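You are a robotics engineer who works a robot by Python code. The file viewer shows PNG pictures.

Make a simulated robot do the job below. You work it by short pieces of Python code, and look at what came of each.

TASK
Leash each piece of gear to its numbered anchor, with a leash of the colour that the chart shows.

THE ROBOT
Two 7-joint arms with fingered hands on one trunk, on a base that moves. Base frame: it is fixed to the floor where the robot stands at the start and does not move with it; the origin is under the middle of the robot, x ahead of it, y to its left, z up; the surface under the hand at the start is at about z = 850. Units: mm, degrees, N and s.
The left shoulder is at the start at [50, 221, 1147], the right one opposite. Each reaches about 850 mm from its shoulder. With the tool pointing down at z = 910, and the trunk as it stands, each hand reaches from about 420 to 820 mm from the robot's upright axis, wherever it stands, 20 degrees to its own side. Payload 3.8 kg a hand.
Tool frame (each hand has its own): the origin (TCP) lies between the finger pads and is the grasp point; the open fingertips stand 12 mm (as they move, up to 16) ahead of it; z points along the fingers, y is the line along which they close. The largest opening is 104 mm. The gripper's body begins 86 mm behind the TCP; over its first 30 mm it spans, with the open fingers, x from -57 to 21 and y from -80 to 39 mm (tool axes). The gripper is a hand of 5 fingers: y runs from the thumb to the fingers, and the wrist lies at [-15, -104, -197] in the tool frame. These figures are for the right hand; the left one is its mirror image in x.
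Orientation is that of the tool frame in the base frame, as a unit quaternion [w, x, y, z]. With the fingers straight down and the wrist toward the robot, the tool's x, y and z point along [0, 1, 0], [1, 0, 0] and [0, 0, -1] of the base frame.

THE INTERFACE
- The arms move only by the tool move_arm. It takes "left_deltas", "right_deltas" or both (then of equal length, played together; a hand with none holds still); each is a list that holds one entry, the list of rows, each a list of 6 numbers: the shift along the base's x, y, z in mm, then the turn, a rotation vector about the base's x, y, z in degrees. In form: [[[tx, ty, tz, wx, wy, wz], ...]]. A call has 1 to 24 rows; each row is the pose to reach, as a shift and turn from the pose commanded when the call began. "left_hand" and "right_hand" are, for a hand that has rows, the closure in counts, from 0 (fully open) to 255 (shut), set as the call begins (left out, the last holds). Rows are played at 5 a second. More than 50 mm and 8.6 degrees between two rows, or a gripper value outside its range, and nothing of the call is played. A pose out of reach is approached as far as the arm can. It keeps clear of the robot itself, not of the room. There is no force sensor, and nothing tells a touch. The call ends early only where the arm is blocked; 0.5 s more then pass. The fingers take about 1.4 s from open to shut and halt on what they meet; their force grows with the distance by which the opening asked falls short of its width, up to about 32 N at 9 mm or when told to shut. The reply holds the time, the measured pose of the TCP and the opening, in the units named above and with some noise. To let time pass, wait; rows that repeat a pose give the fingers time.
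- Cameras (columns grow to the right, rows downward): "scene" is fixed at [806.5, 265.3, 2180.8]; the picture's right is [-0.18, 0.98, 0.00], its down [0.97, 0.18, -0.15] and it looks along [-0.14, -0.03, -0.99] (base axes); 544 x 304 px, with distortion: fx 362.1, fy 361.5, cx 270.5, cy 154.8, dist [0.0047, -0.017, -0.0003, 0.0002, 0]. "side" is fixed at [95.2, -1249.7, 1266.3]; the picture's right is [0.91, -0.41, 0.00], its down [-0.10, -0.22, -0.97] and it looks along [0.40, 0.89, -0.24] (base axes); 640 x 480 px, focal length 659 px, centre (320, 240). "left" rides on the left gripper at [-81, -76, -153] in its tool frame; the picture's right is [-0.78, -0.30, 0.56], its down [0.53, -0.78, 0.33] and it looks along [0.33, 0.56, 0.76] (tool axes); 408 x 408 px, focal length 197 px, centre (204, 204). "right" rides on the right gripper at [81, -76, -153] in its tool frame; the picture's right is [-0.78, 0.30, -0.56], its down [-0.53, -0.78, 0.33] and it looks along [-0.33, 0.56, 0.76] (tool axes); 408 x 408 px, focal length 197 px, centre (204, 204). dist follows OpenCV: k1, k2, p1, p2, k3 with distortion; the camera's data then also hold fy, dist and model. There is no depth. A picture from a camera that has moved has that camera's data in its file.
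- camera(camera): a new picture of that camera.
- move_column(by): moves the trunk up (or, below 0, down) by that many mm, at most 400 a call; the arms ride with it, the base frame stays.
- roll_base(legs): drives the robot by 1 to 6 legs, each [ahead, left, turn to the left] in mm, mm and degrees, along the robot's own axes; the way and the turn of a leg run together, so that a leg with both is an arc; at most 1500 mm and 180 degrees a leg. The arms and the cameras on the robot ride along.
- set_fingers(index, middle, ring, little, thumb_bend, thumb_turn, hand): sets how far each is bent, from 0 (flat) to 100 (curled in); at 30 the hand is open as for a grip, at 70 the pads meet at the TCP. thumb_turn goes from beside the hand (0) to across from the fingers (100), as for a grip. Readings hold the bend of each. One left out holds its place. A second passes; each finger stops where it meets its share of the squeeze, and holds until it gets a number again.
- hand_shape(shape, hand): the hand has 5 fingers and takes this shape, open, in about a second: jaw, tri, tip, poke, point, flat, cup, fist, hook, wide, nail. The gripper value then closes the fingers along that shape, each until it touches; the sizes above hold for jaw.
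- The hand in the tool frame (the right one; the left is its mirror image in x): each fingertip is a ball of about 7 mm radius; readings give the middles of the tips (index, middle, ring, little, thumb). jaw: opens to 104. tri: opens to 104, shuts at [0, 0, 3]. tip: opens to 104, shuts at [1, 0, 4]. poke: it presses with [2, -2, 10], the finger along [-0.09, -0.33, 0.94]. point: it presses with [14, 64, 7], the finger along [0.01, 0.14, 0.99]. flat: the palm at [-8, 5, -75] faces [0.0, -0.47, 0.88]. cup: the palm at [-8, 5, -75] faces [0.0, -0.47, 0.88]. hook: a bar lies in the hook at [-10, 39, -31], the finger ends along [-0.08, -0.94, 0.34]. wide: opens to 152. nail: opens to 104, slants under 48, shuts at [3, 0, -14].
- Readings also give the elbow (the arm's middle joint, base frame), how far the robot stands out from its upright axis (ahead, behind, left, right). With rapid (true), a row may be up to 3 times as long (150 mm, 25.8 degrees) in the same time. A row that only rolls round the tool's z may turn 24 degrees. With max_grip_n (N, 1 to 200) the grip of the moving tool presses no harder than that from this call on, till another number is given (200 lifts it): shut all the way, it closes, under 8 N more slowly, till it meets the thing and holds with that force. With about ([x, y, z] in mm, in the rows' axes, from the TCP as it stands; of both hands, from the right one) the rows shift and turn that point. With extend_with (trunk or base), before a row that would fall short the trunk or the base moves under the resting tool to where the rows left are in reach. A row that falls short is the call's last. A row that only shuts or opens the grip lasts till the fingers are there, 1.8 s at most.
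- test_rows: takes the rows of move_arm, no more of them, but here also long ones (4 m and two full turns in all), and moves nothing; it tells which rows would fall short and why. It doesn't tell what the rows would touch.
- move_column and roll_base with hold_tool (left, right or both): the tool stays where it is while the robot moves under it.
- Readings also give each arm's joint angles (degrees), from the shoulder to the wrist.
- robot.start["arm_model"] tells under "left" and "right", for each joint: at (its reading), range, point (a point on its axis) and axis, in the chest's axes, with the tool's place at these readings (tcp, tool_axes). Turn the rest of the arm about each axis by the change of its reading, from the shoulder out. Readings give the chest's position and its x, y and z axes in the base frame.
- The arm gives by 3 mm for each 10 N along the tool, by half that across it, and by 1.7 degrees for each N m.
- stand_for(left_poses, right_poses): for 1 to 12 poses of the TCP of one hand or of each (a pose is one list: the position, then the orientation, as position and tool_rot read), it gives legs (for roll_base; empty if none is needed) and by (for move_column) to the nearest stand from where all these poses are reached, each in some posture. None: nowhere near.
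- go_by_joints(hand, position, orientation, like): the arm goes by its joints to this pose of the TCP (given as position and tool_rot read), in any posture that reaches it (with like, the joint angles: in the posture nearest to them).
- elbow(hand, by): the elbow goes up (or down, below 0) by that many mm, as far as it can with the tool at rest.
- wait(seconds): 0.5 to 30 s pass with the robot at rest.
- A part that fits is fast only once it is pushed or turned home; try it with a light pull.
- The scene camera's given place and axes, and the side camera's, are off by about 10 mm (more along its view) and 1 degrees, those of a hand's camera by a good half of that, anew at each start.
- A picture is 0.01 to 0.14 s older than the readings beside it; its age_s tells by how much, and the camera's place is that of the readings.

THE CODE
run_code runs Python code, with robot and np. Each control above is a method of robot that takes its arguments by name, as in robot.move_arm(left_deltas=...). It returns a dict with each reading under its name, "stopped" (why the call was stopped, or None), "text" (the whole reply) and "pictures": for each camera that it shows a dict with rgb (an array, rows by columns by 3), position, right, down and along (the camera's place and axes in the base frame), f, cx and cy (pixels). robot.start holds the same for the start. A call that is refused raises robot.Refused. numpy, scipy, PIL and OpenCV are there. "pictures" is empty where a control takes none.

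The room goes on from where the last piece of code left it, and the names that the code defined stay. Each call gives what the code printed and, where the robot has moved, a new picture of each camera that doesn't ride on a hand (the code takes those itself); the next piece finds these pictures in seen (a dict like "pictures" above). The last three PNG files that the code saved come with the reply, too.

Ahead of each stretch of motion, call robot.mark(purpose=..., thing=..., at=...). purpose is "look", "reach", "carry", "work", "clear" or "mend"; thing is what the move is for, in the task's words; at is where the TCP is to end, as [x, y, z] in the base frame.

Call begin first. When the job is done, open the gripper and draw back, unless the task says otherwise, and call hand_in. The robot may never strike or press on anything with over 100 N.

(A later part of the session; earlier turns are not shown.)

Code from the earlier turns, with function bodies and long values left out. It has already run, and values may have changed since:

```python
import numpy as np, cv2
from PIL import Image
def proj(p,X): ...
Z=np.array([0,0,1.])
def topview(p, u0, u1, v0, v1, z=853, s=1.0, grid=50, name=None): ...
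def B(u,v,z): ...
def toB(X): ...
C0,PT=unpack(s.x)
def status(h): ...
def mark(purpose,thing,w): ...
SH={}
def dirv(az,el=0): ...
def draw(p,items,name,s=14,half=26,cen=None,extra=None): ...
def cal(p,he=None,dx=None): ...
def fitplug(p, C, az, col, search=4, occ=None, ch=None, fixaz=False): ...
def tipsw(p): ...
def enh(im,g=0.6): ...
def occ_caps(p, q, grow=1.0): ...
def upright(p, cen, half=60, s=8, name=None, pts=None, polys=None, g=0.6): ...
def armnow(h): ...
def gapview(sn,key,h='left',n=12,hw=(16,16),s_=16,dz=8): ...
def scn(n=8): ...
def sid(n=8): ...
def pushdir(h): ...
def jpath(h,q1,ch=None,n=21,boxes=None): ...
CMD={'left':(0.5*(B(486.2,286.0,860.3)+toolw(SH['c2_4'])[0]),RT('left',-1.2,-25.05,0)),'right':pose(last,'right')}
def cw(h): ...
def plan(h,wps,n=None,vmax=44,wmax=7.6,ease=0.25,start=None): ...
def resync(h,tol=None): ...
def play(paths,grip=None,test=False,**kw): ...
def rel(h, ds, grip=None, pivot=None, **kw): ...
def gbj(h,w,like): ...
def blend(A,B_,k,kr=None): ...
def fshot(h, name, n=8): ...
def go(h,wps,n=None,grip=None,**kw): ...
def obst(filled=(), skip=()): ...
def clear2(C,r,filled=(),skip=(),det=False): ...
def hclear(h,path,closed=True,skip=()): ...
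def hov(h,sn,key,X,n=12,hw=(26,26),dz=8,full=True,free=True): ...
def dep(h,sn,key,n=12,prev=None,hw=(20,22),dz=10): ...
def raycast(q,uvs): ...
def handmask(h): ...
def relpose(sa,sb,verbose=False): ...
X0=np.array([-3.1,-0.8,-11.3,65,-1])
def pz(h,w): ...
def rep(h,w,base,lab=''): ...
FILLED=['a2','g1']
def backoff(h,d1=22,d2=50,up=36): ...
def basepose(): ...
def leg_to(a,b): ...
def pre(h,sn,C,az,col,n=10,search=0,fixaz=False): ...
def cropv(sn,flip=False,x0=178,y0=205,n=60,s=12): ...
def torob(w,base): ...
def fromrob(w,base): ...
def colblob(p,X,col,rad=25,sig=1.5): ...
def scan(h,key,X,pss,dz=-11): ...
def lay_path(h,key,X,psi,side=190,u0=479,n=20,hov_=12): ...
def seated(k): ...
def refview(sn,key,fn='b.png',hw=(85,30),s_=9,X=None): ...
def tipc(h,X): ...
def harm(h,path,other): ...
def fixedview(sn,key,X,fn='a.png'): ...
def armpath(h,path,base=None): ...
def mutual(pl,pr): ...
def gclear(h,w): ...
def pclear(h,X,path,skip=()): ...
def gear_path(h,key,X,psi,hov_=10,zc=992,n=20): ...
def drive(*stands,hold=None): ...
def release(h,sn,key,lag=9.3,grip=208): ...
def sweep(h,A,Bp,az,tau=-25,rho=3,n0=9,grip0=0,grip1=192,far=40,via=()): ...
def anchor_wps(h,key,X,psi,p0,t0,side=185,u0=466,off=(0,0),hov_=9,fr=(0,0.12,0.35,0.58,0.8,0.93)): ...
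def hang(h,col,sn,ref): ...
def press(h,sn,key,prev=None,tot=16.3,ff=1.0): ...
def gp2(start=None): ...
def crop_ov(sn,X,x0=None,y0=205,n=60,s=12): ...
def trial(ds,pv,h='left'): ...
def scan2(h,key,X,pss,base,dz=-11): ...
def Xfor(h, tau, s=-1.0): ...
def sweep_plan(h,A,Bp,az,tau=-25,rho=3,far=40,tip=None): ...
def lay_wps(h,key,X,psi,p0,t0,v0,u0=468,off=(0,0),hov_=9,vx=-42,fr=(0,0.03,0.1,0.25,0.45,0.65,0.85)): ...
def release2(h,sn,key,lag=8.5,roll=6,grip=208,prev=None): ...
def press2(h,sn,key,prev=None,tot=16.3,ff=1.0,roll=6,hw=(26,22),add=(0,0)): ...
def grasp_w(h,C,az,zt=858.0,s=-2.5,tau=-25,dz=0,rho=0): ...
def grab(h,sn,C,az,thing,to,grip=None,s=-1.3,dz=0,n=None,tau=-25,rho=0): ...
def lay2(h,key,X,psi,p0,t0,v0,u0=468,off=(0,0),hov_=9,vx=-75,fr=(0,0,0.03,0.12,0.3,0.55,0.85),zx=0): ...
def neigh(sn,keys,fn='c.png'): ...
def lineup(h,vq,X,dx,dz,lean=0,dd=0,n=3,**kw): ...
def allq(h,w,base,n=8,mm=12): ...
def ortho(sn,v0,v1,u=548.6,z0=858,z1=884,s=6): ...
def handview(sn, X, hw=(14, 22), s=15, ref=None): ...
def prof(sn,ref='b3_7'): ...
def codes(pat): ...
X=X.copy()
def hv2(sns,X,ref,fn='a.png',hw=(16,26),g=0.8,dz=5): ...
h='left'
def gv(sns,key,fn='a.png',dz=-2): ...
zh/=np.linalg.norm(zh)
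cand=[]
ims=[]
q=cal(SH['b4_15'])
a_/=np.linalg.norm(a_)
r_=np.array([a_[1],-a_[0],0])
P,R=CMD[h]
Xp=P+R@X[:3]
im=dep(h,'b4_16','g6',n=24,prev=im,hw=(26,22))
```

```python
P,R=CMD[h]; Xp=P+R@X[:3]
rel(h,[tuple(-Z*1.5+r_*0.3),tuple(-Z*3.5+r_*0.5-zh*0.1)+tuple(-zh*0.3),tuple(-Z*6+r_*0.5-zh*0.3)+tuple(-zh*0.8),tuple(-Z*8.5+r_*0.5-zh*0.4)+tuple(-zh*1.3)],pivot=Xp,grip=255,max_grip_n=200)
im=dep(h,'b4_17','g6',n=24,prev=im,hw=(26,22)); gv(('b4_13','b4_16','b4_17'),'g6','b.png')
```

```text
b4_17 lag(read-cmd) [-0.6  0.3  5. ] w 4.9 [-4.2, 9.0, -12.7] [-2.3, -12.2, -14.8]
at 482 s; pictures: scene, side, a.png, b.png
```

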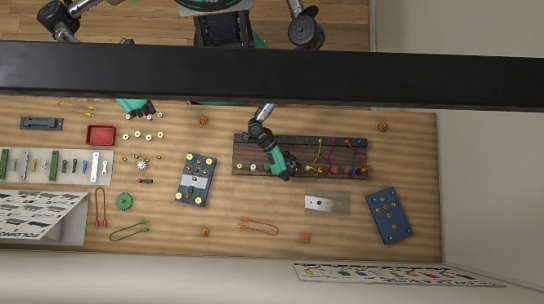

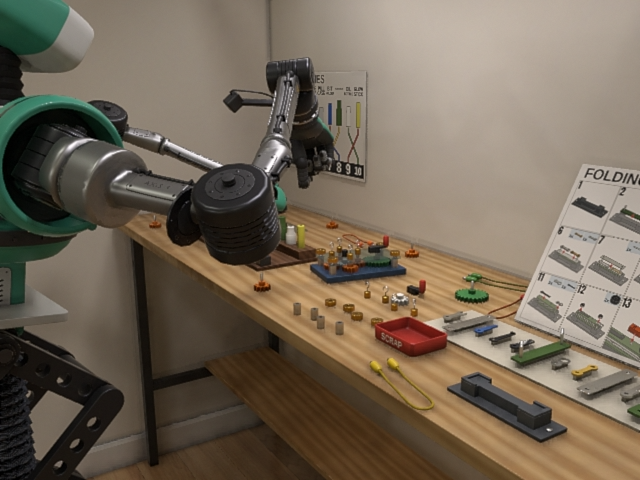

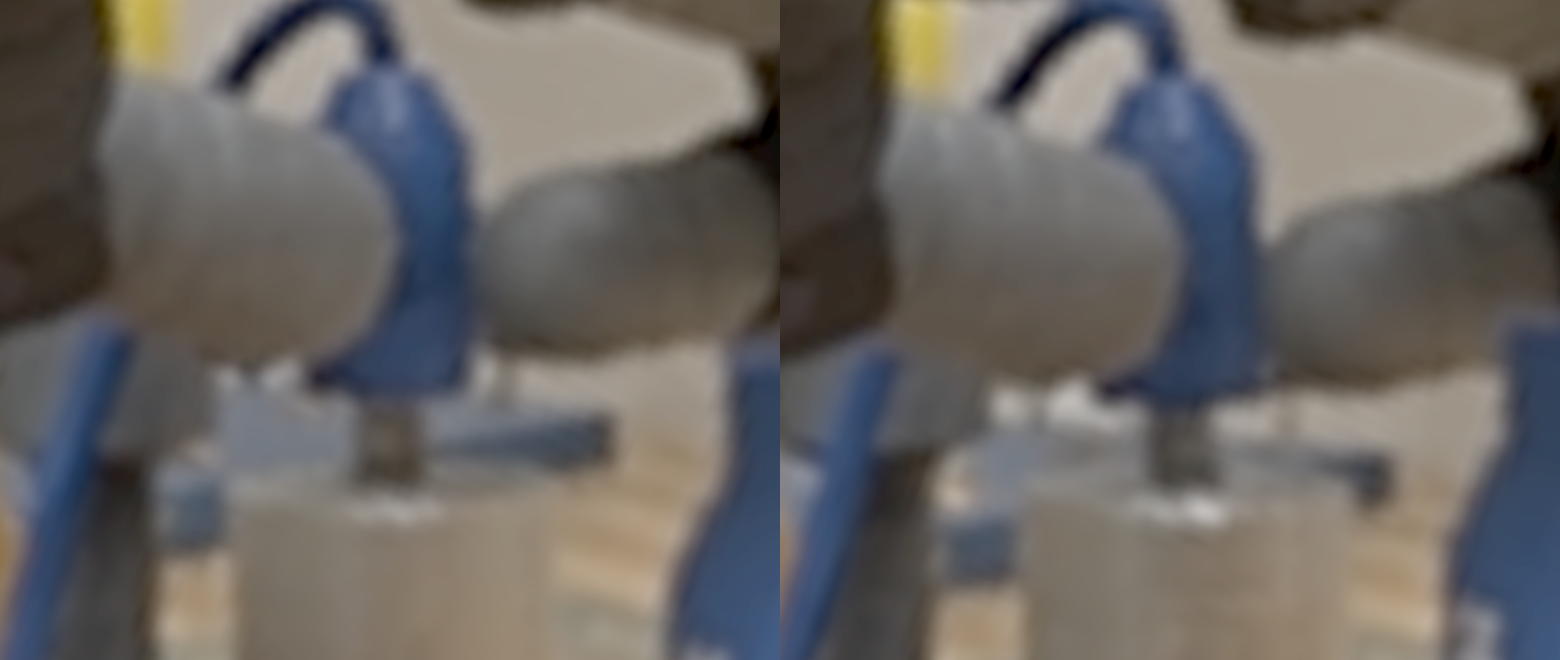

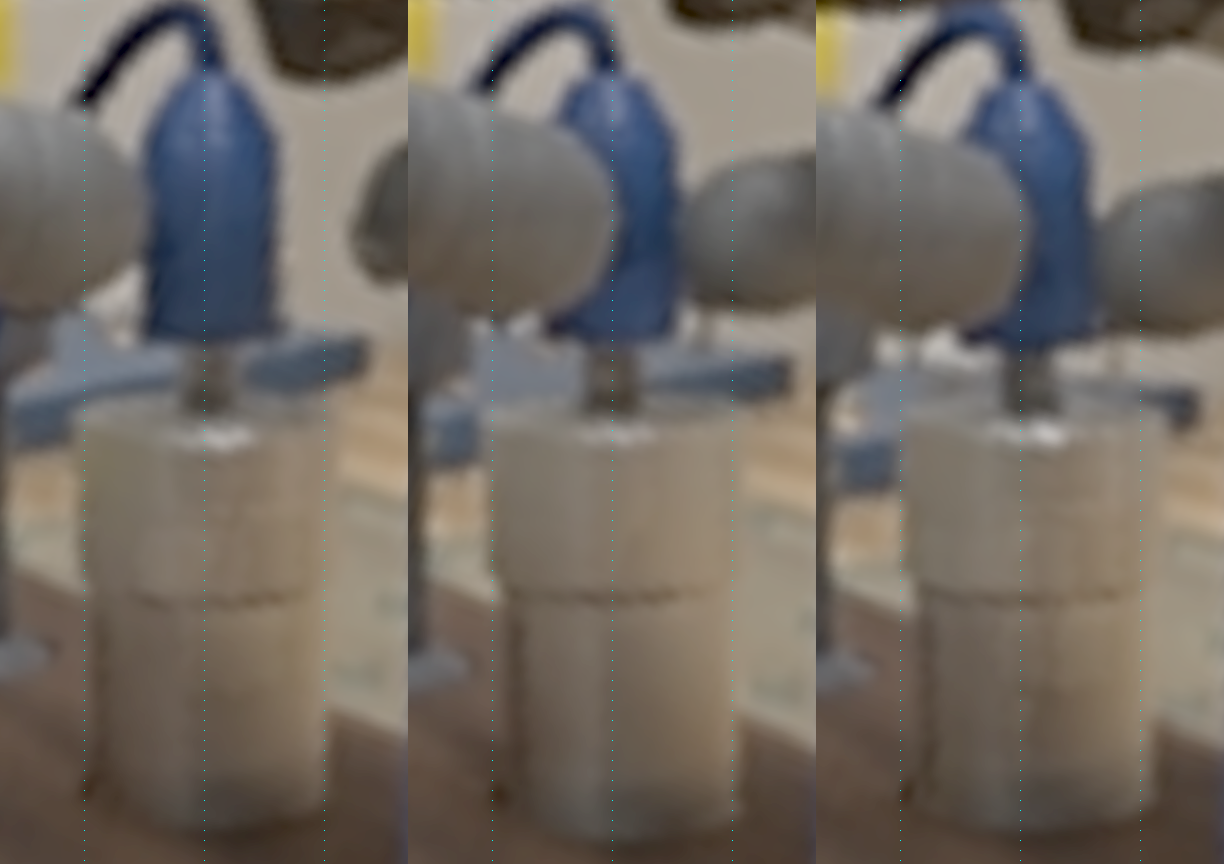

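```python
P,R=CMD[h]; Xp=P+R@X[:3]; pv=Xp-Z*13
cone=[(1.5,0,1),(3.2,0,2.5),(4,2,3.3),(2.3,3.2,3.8),(0.8,1,4.2),(1,-2,4.5),(3,-3,4.7),(4.5,-0.8,4.9),(2.8,0,5.0)]
rel(h,[tuple(-Z*z_)+tuple(a_*x_+r_*y_) for x_,y_,z_ in cone],pivot=pv)
im=dep(h,'b4_18','g6',n=24,prev=im,hw=(26,22)); gv(('b4_13','b4_17','b4_18'),'g6','b.png')
```

```text
b4_18 lag(read-cmd) [ 0.5 -0.6  5.9] w 3.6 [-4.2, 9.0, -12.7] [-2.3, -12.2, -14.8]
at 484 s; pictures: scene, side, a.png, b.png
```

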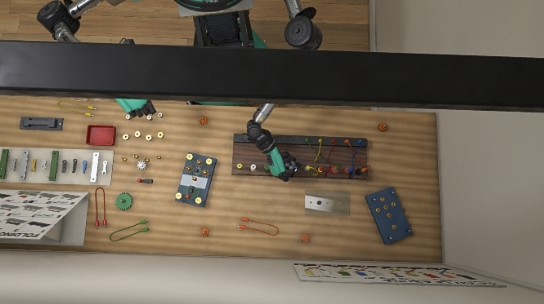

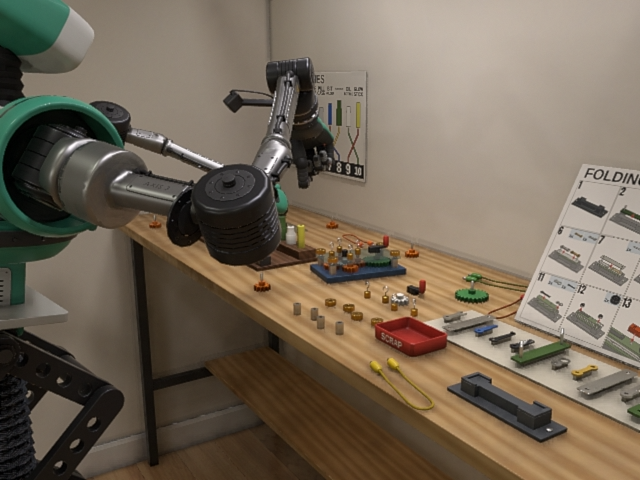

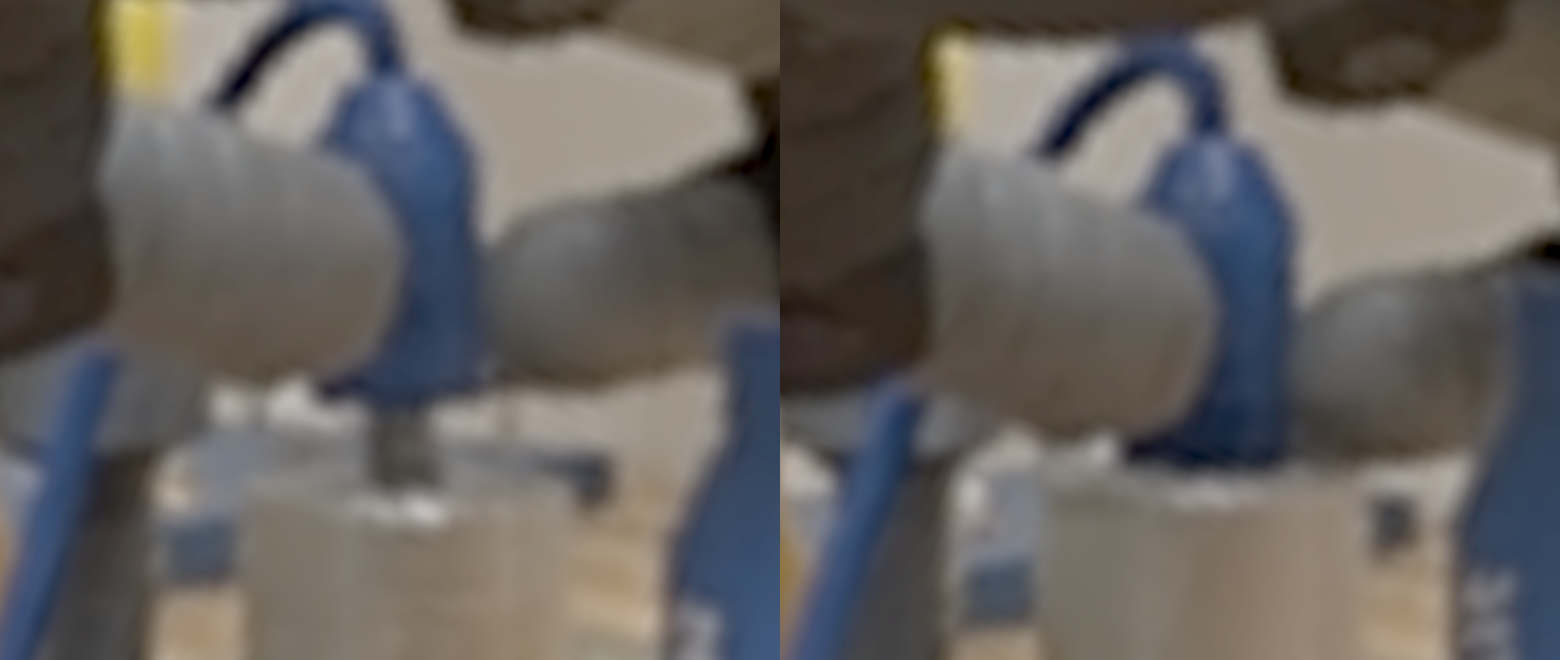

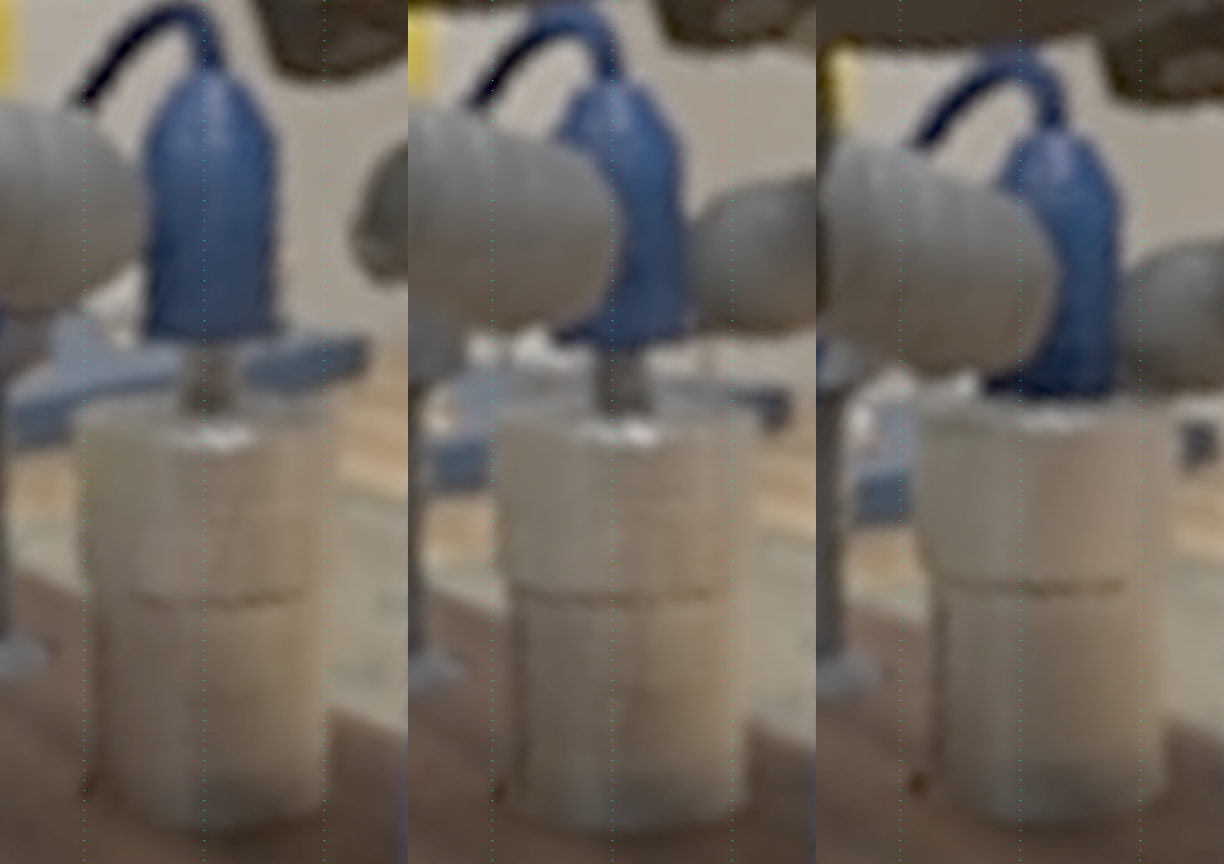

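```python
mark('clear','blue leash plug in the pill case',np.array(cw(h)[:3])+[0,0,6])
P,R=CMD[h]; pv=P+R@X[:3]-Z*6
rel(h,[tuple(Z*3.2)+tuple(-a_*0.7),tuple(Z*5.8)+tuple(-a_*1.5)],pivot=pv); rel(h,[(0,0,0)],grip=208)
im=dep(h,'b4_19','g6',n=24,prev=im,hw=(26,22)); FILLED.append('g6'); neigh('b4_19',('g3','g4','g5','g6','g7','g8')); print(FILLED); status(h)
S=scn(24); Image.fromarray(enh(topview(S,420,990,-620,330,857,1.4,100),0.8)).save('b.png')
```

```text
b4_19 lag(read-cmd) [ 0.9 -0.3 -0.5] w 19.6 [-3.5, 17.3, -13.7] [-3.1, -18.2, -14.6]
view az [73, 70, 66, 60, 50, 34]
['a2', 'g1', 'a1', 'g2', 'a5', 'g3', 'a3', 'g4', 'a4', 'g5', 'a8', 'g6']
left t 486.2 pos [678.3 242.8 915.2] psi,tau,roll [-6.1 58.5  2.3] w 19.6 tips [-3.5, 17.3, -13.7] [-3.1, -18.2, -14.6] el [ 294.  243. 1160.] q [ 104.   15. -121.   65.   39.  -69.   36.]
at 486 s; pictures: scene, side, a.png, c.png, b.png
```

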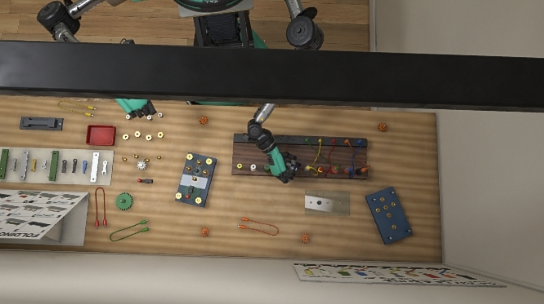

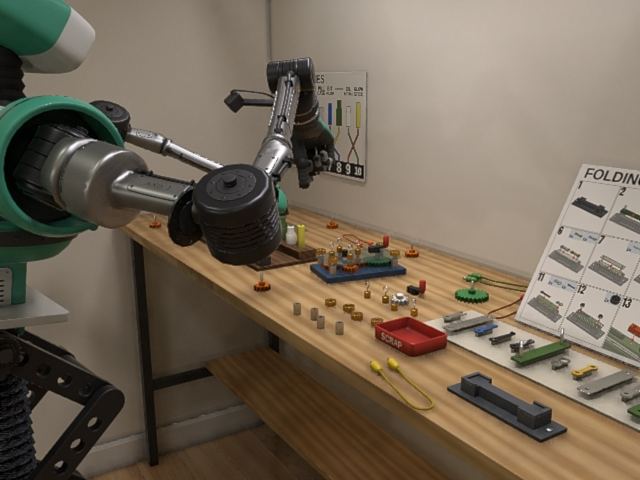

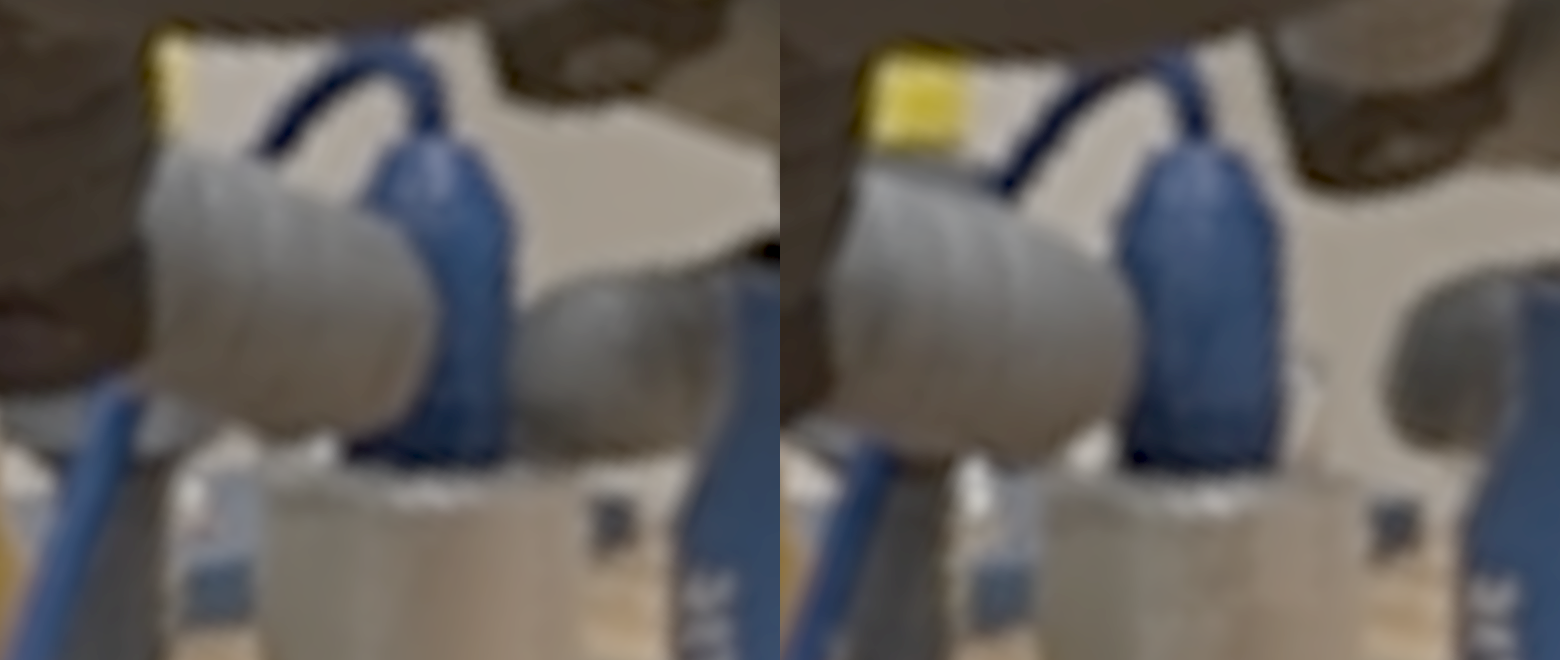

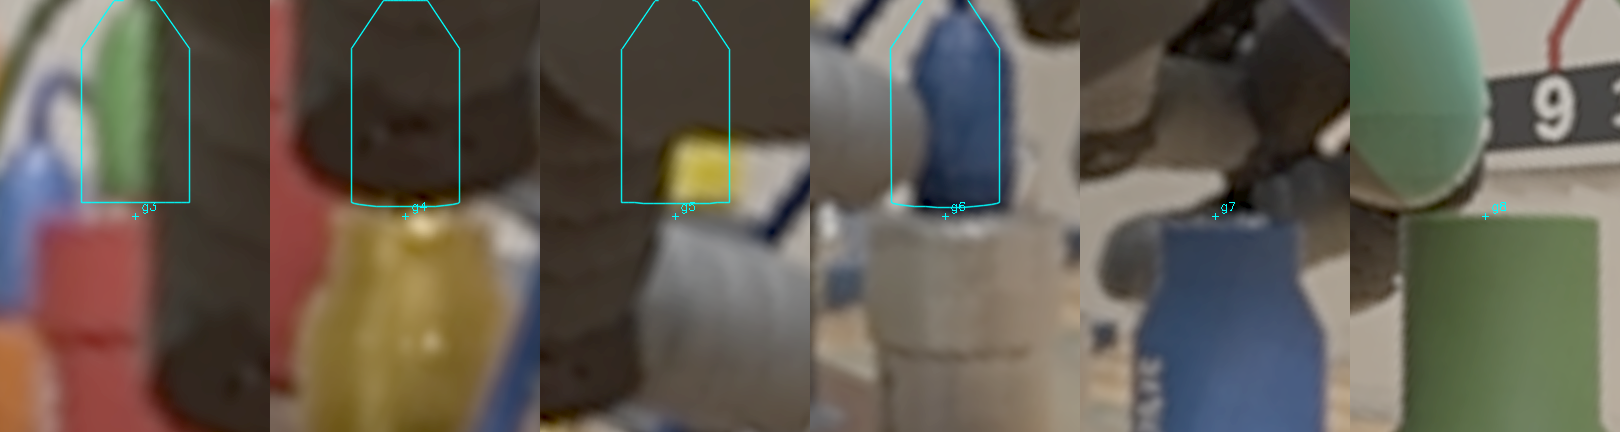

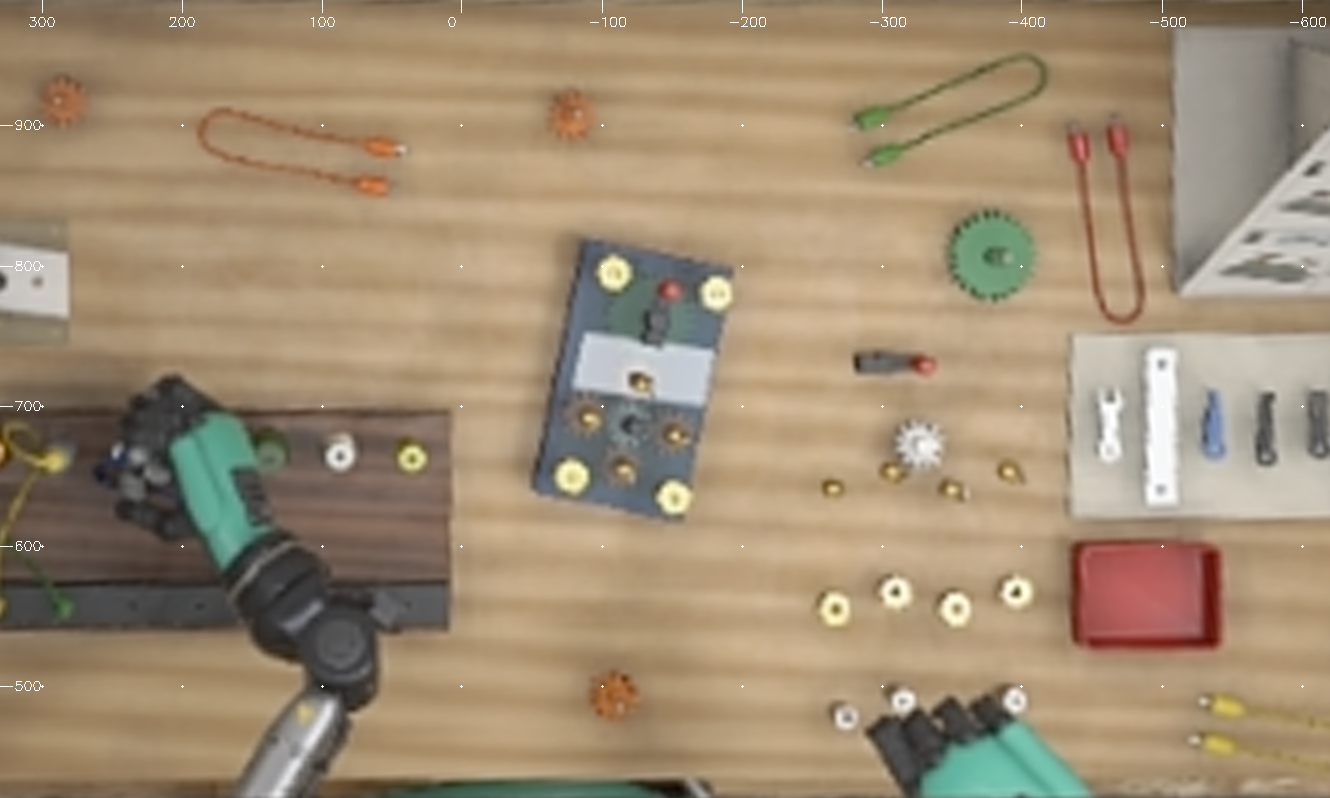

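```python
names=list(SH); 
when={'a2':'c2_10','g1':'c2_16','a1':'b1_18','g2':'b2_9','a5':'g1_6','g3':'g2_12','a3':'r1_10','g4':'r2_7','a4':'y1_9','g5':'y2_5','a8':'b3_14','g6':'b4_19'}
for key,sn0 in when.items():
    cand=[]
    for sn in names[names.index(sn0):]:
        p=SH[sn]
        if isinstance(p,dict) and 'rgb' in p and p.get('hand') in('left','right'):
            q=cal(p); d_=PT[key]+Z*8-q['position']; D=np.linalg.norm(d_)
            if d_@q['along']>0:
                uv=proj(q,PT[key]+Z*8)
                if 15<uv[0]<393 and 15<uv[1]<393: cand.append((round(D),sn,round(np.degrees(np.arcsin((q['position'][2]-PT[key][2])/D)))))
    cand.sort(); print(key,cand[:14])
```

```text
a2 [(128, 'b2_7', 11), (128, 'b2_8', 13), (129, 'b2_6', 15), (130, 'b2_4', 16), (130, 'b2_5', 16), (135, 'b2_3', 23), (169, 'b1_16', -1), (169, 'b1_17', -3), (170, 'b1_13', 5), (170, 'b1_15', 0), (171, 'b1_14', 1), (171, 'b1_18', -2), (172, 'b1_7', -3), (173, 'b1_5', 7)]
g1 [(171, 'g1_0', 35), (178, 'g1_1', 38), (180, 'c2_16', 0), (216, 'b2_3', 0), (217, 'b2_4', -5), (217, 'b2_5', -5), (217, 'b2_6', -6), (218, 'b2_7', -8), (218, 'b2_8', -7), (227, 'g2_2', -6), (229, 'g2_3', -9), (229, 'g2_4', -10), (230, 'g2_5', -12), (230, 'g2_7', -11)]
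a1 [(159, 'g1_0', 75), (170, 'g1_1', 76), (172, 'b1_18', -2), (176, 'b2_6', 11), (176, 'b2_7', 8), (176, 'b2_8', 9), (177, 'b2_4', 12), (177, 'b2_5', 12), (181, 'b2_3', 17), (229, 'r1_7', -1), (229, 'r1_8', -4), (230, 'r1_9', -8), (231, 'r1_10', -6), (314, 'b2_9', 60)]
g2 [(196, 'g2_2', -2), (196, 'g2_3', -5), (196, 'g2_4', -6), (197, 'g2_5', -8), (197, 'g2_6', -8), (197, 'g2_7', -8), (197, 'g2_9', -8), (198, 'g2_8', -6), (200, 'g2_10', -9), (200, 'g2_11', -11), (201, 'g2_12', -9), (253, 'r2_2', 6), (253, 'r2_3', 4), (253, 'r2_4', 4)]
a5 [(54, 'g2_12', 4), (78, 'r2_5', 27), (79, 'r2_6', 30), (82, 'r2_7', 32), (85, 'r2_3', 38), (86, 'r2_4', 38), (91, 'r2_2', 45), (110, 'y2_4', 24), (113, 'y2_5', 28), (115, 'y2_3', 30), (127, 'g2_13', 45), (155, 'r1_7', -1), (157, 'r1_8', -6), (159, 'r1_10', -8)]
g3 [(180, 'g2_12', -14), (214, 'r2_2', 4), (214, 'r2_3', 1), (214, 'r2_4', 1), (215, 'r2_6', -2), (217, 'r2_5', -4), (217, 'r2_7', -2), (232, 'g2_13', 10), (243, 'y2_2', 5), (244, 'y2_5', 1), (245, 'y2_3', 2), (245, 'y2_4', -1), (280, 'r1_7', -11), (283, 'r1_8', -13)]
a3 [(169, 'y1_6', 2), (170, 'y1_5', 5), (170, 'y1_7', -5), (170, 'y1_8', -5), (170, 'y1_9', -2), (173, 'r1_10', -7), (221, 'y1_10', 16), (265, 'r2_0', 35), (271, 'r2_1', 38), (282, 'b3_6', 13), (301, 'b3_8', 0), (301, 'b3_9', 0), (303, 'b3_10', 0), (303, 'b3_11', 0)]
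g4 [(183, 'r2_7', 6), (209, 'y2_4', 5), (210, 'y2_5', 8), (211, 'y2_2', 12), (211, 'y2_3', 9), (253, 'b4_4', 5), (253, 'b4_8', 4), (254, 'b4_11', 9), (254, 'b4_12', 7), (255, 'b4_10', 5), (255, 'b4_2', 10), (255, 'b4_3', 7), (255, 'b4_5', 5), (255, 'b4_6a', 5)]
a4 [(179, 'y1_9', -2), (228, 'y1_10', 15), (251, 'b3_6', 14), (257, 'b4_13', 14), (257, 'b4_14', 13), (257, 'b4_15', 14), (257, 'b4_16', 13), (257, 'b4_17', 12), (257, 'b4_18', 11), (257, 'b4_19', 11), (263, 'b3_8', 0), (263, 'b3_9', 0), (265, 'b3_10', 0), (265, 'b3_11', 0)]
g5 [(181, 'y2_5', 0), (212, 'b4_11', 3), (214, 'b4_12', 1), (214, 'b4_2', 4), (214, 'b4_4', -2), (214, 'b4_8', -2), (215, 'b4_3', 1), (215, 'b4_9', -1), (216, 'b4_10', -1), (216, 'b4_5', -1), (216, 'b4_6', -1), (216, 'b4_6a', -2), (216, 'b4_7', -1), (222, 'b4_13', 2)]
a8 [(53, 'b4_10', 66), (175, 'b3_14', -4)]
g6 [(181, 'b4_19', 6)]
at 486 s; pictures: none, as the robot has not moved
```

```python
def row(lst,fn):
    ims=[]
    for sn,key in lst:
        i_=upright(cal(SH[sn]),PT[key]+Z*10,(10,20),13,None,None,None,g=0.5)[0].copy(); cv2.putText(i_,key+' '+sn,(4,14),0,0.5,(0,255,255),1)
        for y in range(0,520,26): cv2.line(i_,(0,y),(6,y),(0,255,255),1)
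        ims.append(i_)
    return np.hstack(ims)
A_=row([('c2_16','g1'),('r2_2','g2'),('r2_3','g3'),('r2_7','g4'),('y2_5','g5'),('b4_19','g6')],None)
B_=row([('b1_15','a2'),('b2_7','a1'),('g2_12','a5'),('y1_6','a3'),('y1_9','a4'),('b3_14','a8')],None)
Image.fromarray(np.vstack([A_,B_])).save('a.png')
Image.fromarray(upright(cal(SH['g2_12']),PT['a5']+Z*8,(16,20),22,None,None,None,g=0.5)[0]).save('b.png')
```

```text
at 486 s; pictures: a.png, b.png
```

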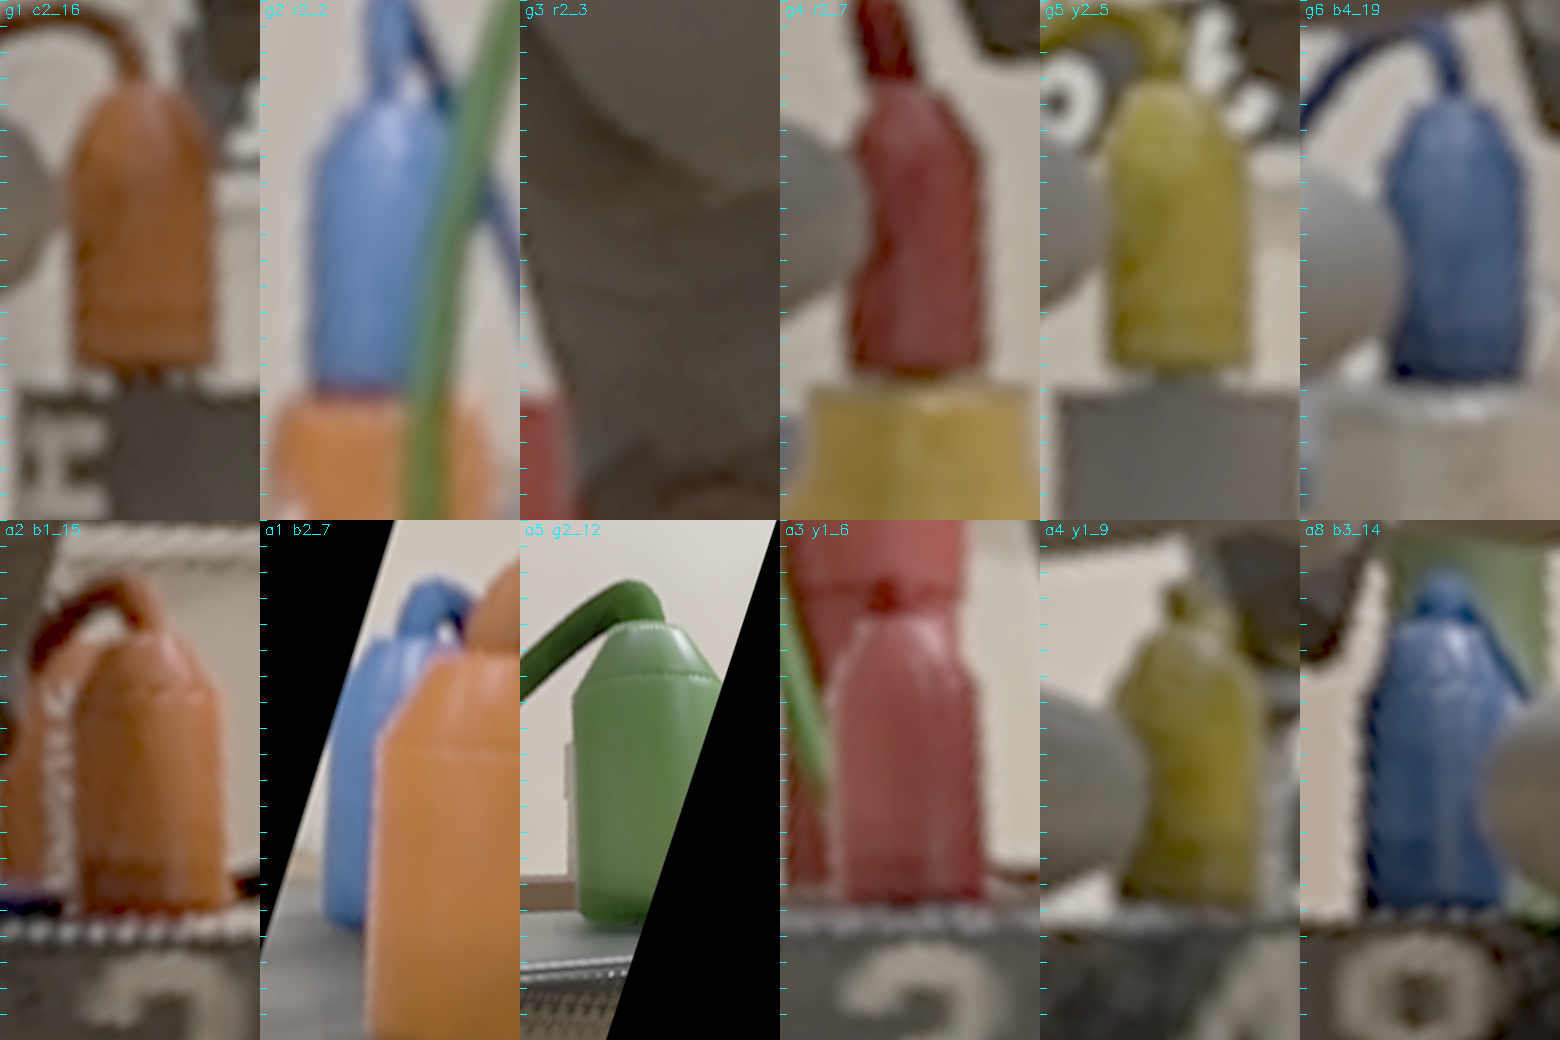

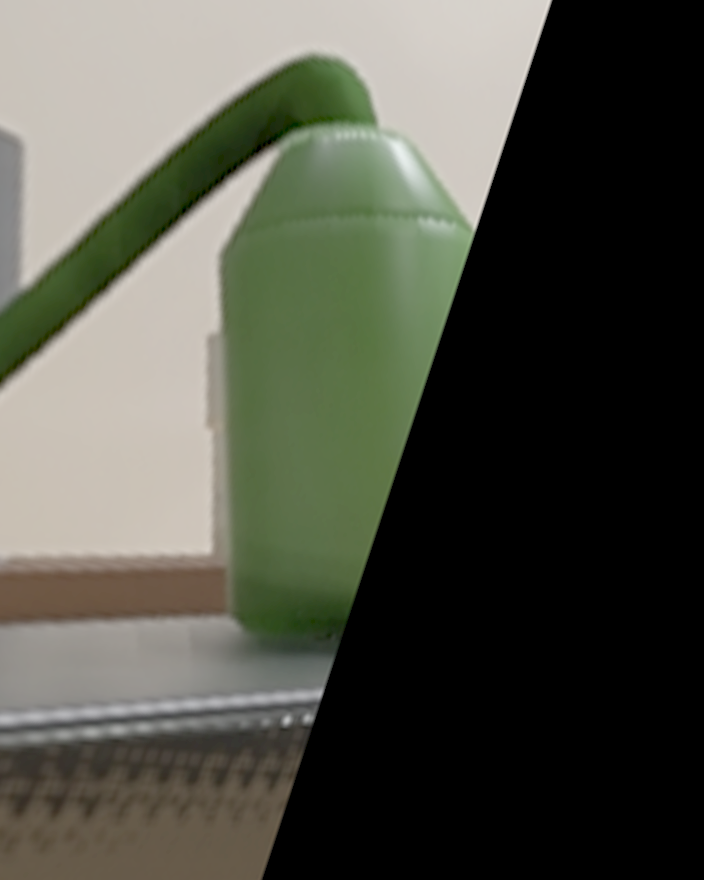

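```python
S=scn(32)
oA,azA,e1=fitplug(S,B(856,62.5,857),-102,'o',2); oB_,azB,e2=fitplug(S,B(882.5,57,857),-102,'o',2); print(toB(oA).round(1),round(azA,1),toB(oB_).round(1),round(azB,1))
wA=grasp_w('left',oA,-102)
for base in[(120,-100,5),(150,-120,10),(170,-190,10),(140,-60,0),(100,-60,0),(150,-84,10)]: rep('left',wA,base,'pick1')
print('a6'); scan2('left','a6',X0,(10,0,-10,-20,-30,-45,-60,-75,-84),(-20,-26,6),dz=-9)
print('g7'); scan2('left','g7',X0,(-10,-20,-30,-40),(-20,-26,6),dz=-9)
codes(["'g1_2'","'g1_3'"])
```

```text
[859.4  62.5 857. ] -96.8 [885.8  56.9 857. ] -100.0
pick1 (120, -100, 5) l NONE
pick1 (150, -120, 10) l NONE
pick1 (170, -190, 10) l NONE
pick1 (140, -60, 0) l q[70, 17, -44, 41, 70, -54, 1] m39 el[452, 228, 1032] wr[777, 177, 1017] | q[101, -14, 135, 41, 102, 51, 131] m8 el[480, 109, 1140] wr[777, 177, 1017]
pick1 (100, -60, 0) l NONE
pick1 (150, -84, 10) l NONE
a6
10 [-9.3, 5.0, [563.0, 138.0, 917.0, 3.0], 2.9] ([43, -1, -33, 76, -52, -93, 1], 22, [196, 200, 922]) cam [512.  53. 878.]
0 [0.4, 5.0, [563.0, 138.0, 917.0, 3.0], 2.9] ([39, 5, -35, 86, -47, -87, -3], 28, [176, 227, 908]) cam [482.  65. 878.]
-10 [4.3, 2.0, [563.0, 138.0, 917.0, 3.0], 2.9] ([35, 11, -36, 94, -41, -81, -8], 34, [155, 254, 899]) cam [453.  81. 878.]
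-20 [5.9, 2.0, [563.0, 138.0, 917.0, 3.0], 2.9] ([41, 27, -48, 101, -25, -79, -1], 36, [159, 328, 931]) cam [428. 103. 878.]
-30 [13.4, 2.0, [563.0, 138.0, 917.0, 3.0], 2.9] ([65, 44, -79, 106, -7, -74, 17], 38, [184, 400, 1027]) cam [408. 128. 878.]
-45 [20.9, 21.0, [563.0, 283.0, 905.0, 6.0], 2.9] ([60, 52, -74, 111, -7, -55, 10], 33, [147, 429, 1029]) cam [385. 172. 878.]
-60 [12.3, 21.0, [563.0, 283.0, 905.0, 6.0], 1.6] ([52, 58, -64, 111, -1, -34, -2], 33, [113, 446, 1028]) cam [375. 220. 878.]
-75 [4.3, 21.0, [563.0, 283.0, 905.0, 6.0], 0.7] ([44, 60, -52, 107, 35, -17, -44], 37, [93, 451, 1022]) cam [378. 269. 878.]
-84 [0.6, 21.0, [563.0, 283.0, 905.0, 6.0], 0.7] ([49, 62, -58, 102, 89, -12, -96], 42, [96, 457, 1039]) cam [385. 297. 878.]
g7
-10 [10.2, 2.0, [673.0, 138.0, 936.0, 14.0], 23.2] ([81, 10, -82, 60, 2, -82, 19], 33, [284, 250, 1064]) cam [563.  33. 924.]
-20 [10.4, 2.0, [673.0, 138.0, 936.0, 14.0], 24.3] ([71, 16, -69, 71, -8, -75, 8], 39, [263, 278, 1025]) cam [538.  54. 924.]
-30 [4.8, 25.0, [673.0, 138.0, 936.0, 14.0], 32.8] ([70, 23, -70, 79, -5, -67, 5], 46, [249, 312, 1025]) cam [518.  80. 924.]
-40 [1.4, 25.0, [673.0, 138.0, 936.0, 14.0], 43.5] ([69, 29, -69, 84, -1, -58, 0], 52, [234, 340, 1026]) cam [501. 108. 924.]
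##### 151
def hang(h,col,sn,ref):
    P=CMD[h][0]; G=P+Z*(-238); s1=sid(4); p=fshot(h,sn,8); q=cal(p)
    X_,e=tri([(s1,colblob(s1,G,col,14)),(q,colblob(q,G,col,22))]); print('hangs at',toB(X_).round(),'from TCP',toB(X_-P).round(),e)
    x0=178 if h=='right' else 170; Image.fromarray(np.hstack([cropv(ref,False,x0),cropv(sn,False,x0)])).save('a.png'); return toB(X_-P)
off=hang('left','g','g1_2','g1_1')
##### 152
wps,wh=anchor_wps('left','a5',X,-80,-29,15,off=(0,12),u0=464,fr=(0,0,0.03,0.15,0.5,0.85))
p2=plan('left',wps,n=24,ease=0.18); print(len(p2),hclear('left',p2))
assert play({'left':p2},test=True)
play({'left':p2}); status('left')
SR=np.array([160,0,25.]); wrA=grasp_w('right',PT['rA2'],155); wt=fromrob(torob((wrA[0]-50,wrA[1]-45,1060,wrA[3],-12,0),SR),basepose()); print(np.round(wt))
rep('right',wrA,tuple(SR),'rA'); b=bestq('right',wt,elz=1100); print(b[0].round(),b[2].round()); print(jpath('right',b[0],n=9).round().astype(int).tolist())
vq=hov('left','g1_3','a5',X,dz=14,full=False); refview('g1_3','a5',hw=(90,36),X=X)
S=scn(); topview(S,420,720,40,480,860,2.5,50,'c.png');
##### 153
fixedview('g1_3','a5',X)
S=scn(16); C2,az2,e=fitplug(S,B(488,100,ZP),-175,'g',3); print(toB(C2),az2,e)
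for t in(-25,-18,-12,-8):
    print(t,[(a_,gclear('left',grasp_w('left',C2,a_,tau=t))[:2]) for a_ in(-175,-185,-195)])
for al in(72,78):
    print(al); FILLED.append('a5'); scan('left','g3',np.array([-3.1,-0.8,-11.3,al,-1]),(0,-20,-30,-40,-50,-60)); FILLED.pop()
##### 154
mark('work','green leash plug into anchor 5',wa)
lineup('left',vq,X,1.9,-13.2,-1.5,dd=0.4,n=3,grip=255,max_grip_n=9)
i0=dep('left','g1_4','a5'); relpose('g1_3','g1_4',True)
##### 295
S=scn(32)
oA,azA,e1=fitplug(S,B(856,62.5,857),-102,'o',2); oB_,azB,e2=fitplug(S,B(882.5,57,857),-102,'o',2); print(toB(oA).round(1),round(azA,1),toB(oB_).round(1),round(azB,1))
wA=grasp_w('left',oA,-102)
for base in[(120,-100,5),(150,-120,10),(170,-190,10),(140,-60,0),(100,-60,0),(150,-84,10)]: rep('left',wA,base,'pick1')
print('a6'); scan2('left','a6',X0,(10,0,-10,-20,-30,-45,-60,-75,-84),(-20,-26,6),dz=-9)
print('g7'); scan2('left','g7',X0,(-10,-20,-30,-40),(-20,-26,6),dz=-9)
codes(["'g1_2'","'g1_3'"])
at 486 s; pictures: none, as the robot has not moved
```

```python
h='left'
for _ in range(2): fshot(h,'tmp',2)
SO=np.array([188,-58,8.]); b0=basepose(); rep('left',wA,tuple(SO),'pick1')
wt=fromrob(torob((822,78,1025,-10,-17,3),SO),b0); print(np.round(wt))
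c0=cw(h); p0=np.array(c0[:3]); P,R=CMD[h]; zh=toB(R[:,2])*[1,1,0]; zh/=np.linalg.norm(zh)
pl=plan(h,[tuple(p0-zh*7+[0,0,19])+c0[3:],tuple(p0-zh*30+[0,0,62])+(c0[3],c0[4]-6,0),(655,150,1025,-7,25,0),wt],n=16,ease=0.2); print(len(pl),hclear(h,pl,skip=('g6',))); ok=play({h:pl},test=True)
print(harm(h,pl,armnow('right')))
assert ok
mark('reach','orange leash',(859,62,875))
play({h:pl[:5]}); play({h:pl[5:]},grip={h:0}) if False else None
```

```text
tmp read-cmd [ 0.9 -0.3 -0.5]
tmp read-cmd [ 0.6 -0.2 -0.4]
pick1 (np.float64(188.0), np.float64(-58.0), np.float64(8.0)) l q[70, 16, -56, 51, 73, -52, 9] m38 el[459, 261, 1027] wr[777, 177, 1017] | q[105, 12, -136, 51, -15, 25, 165] m6 el[489, 250, 1158] wr[777, 177, 1017]
[ 635.   76. 1025.   -8.  -17.    3.]
16 [  7.  19.  37.  60.  72.  82.  90.  93.  94.  95.  98. 101. 104. 106. 105. 105.]
16 rows: every row is in reach
[260, 251, 239, 235, 219, 208, 205, 205, 208, 214, 221, 230, 241, 250, 255, 256]
at 488 s; pictures: scene, side
```

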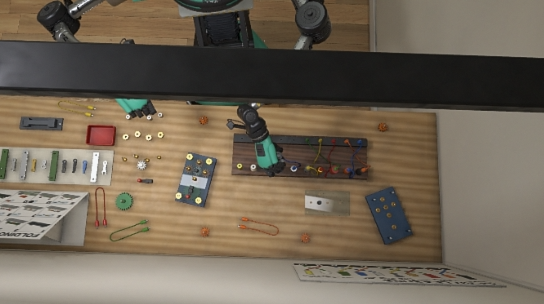

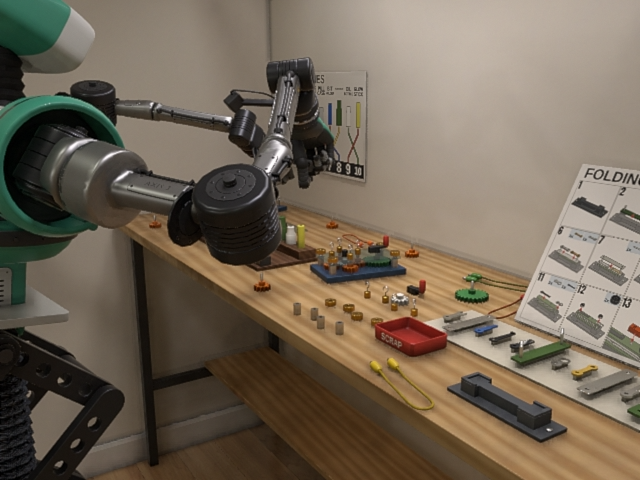

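```python
play({h:pl[5:]},grip={h:0}); status(h)
drive(SO); status(h)
p=fshot(h,'o1_0',10); q=cal(p); oc=occ_caps(p,q,1.0)
A,azA,e1=fitplug(q,oA,-100,'o',3,occ=oc); Bp,azB,e2=fitplug(q,oB_,-100,'o',3,occ=oc); print(toB(A).round(1),azA,e1,toB(Bp).round(1),azB,e2)
Image.fromarray(np.hstack([cv2.resize(p['rgb'],(792,792),interpolation=cv2.INTER_CUBIC),draw(q,[(A+9*dirv(azA),dirv(azA)),(Bp+9*dirv(azB),dirv(azB))],None,12,33)])).save('a.png')
```

```text
left t 490.2 pos [ 635.4   75.1 1025.4] psi,tau,roll [ -7.6 -17.    2.9] w 93.7 tips [-0.5, 57.9, 2.1] [-0.3, -59.9, 1.2] el [ 259.  307. 1172.] q [102.  31. -86.  73.  90. -60.  31.]
legs [[183.0, -3.0, -2.0]] base [190.4 -61.7   7.7] stands out [709.0, 375.0, 416.0, 569.0]
left t 492.9 pos [ 824.    78.  1024.4] psi,tau,roll [ -9.6 -17.    2.9] w 93.7 tips [-0.5, 57.9, 2.1] [-0.3, -59.9, 1.2] el [ 455.  327. 1171.] q [102.  31. -86.  73.  90. -60.  31.]
o1_0 read-cmd [-0.9  0.2  0.3]
[857.2  62.9 857. ] -100.27933050440807 0.032598824849374555 [884.7  57.7 857. ] -100.88117456355954 0.026236001281852994
at 495 s; pictures: scene, side, a.png
```

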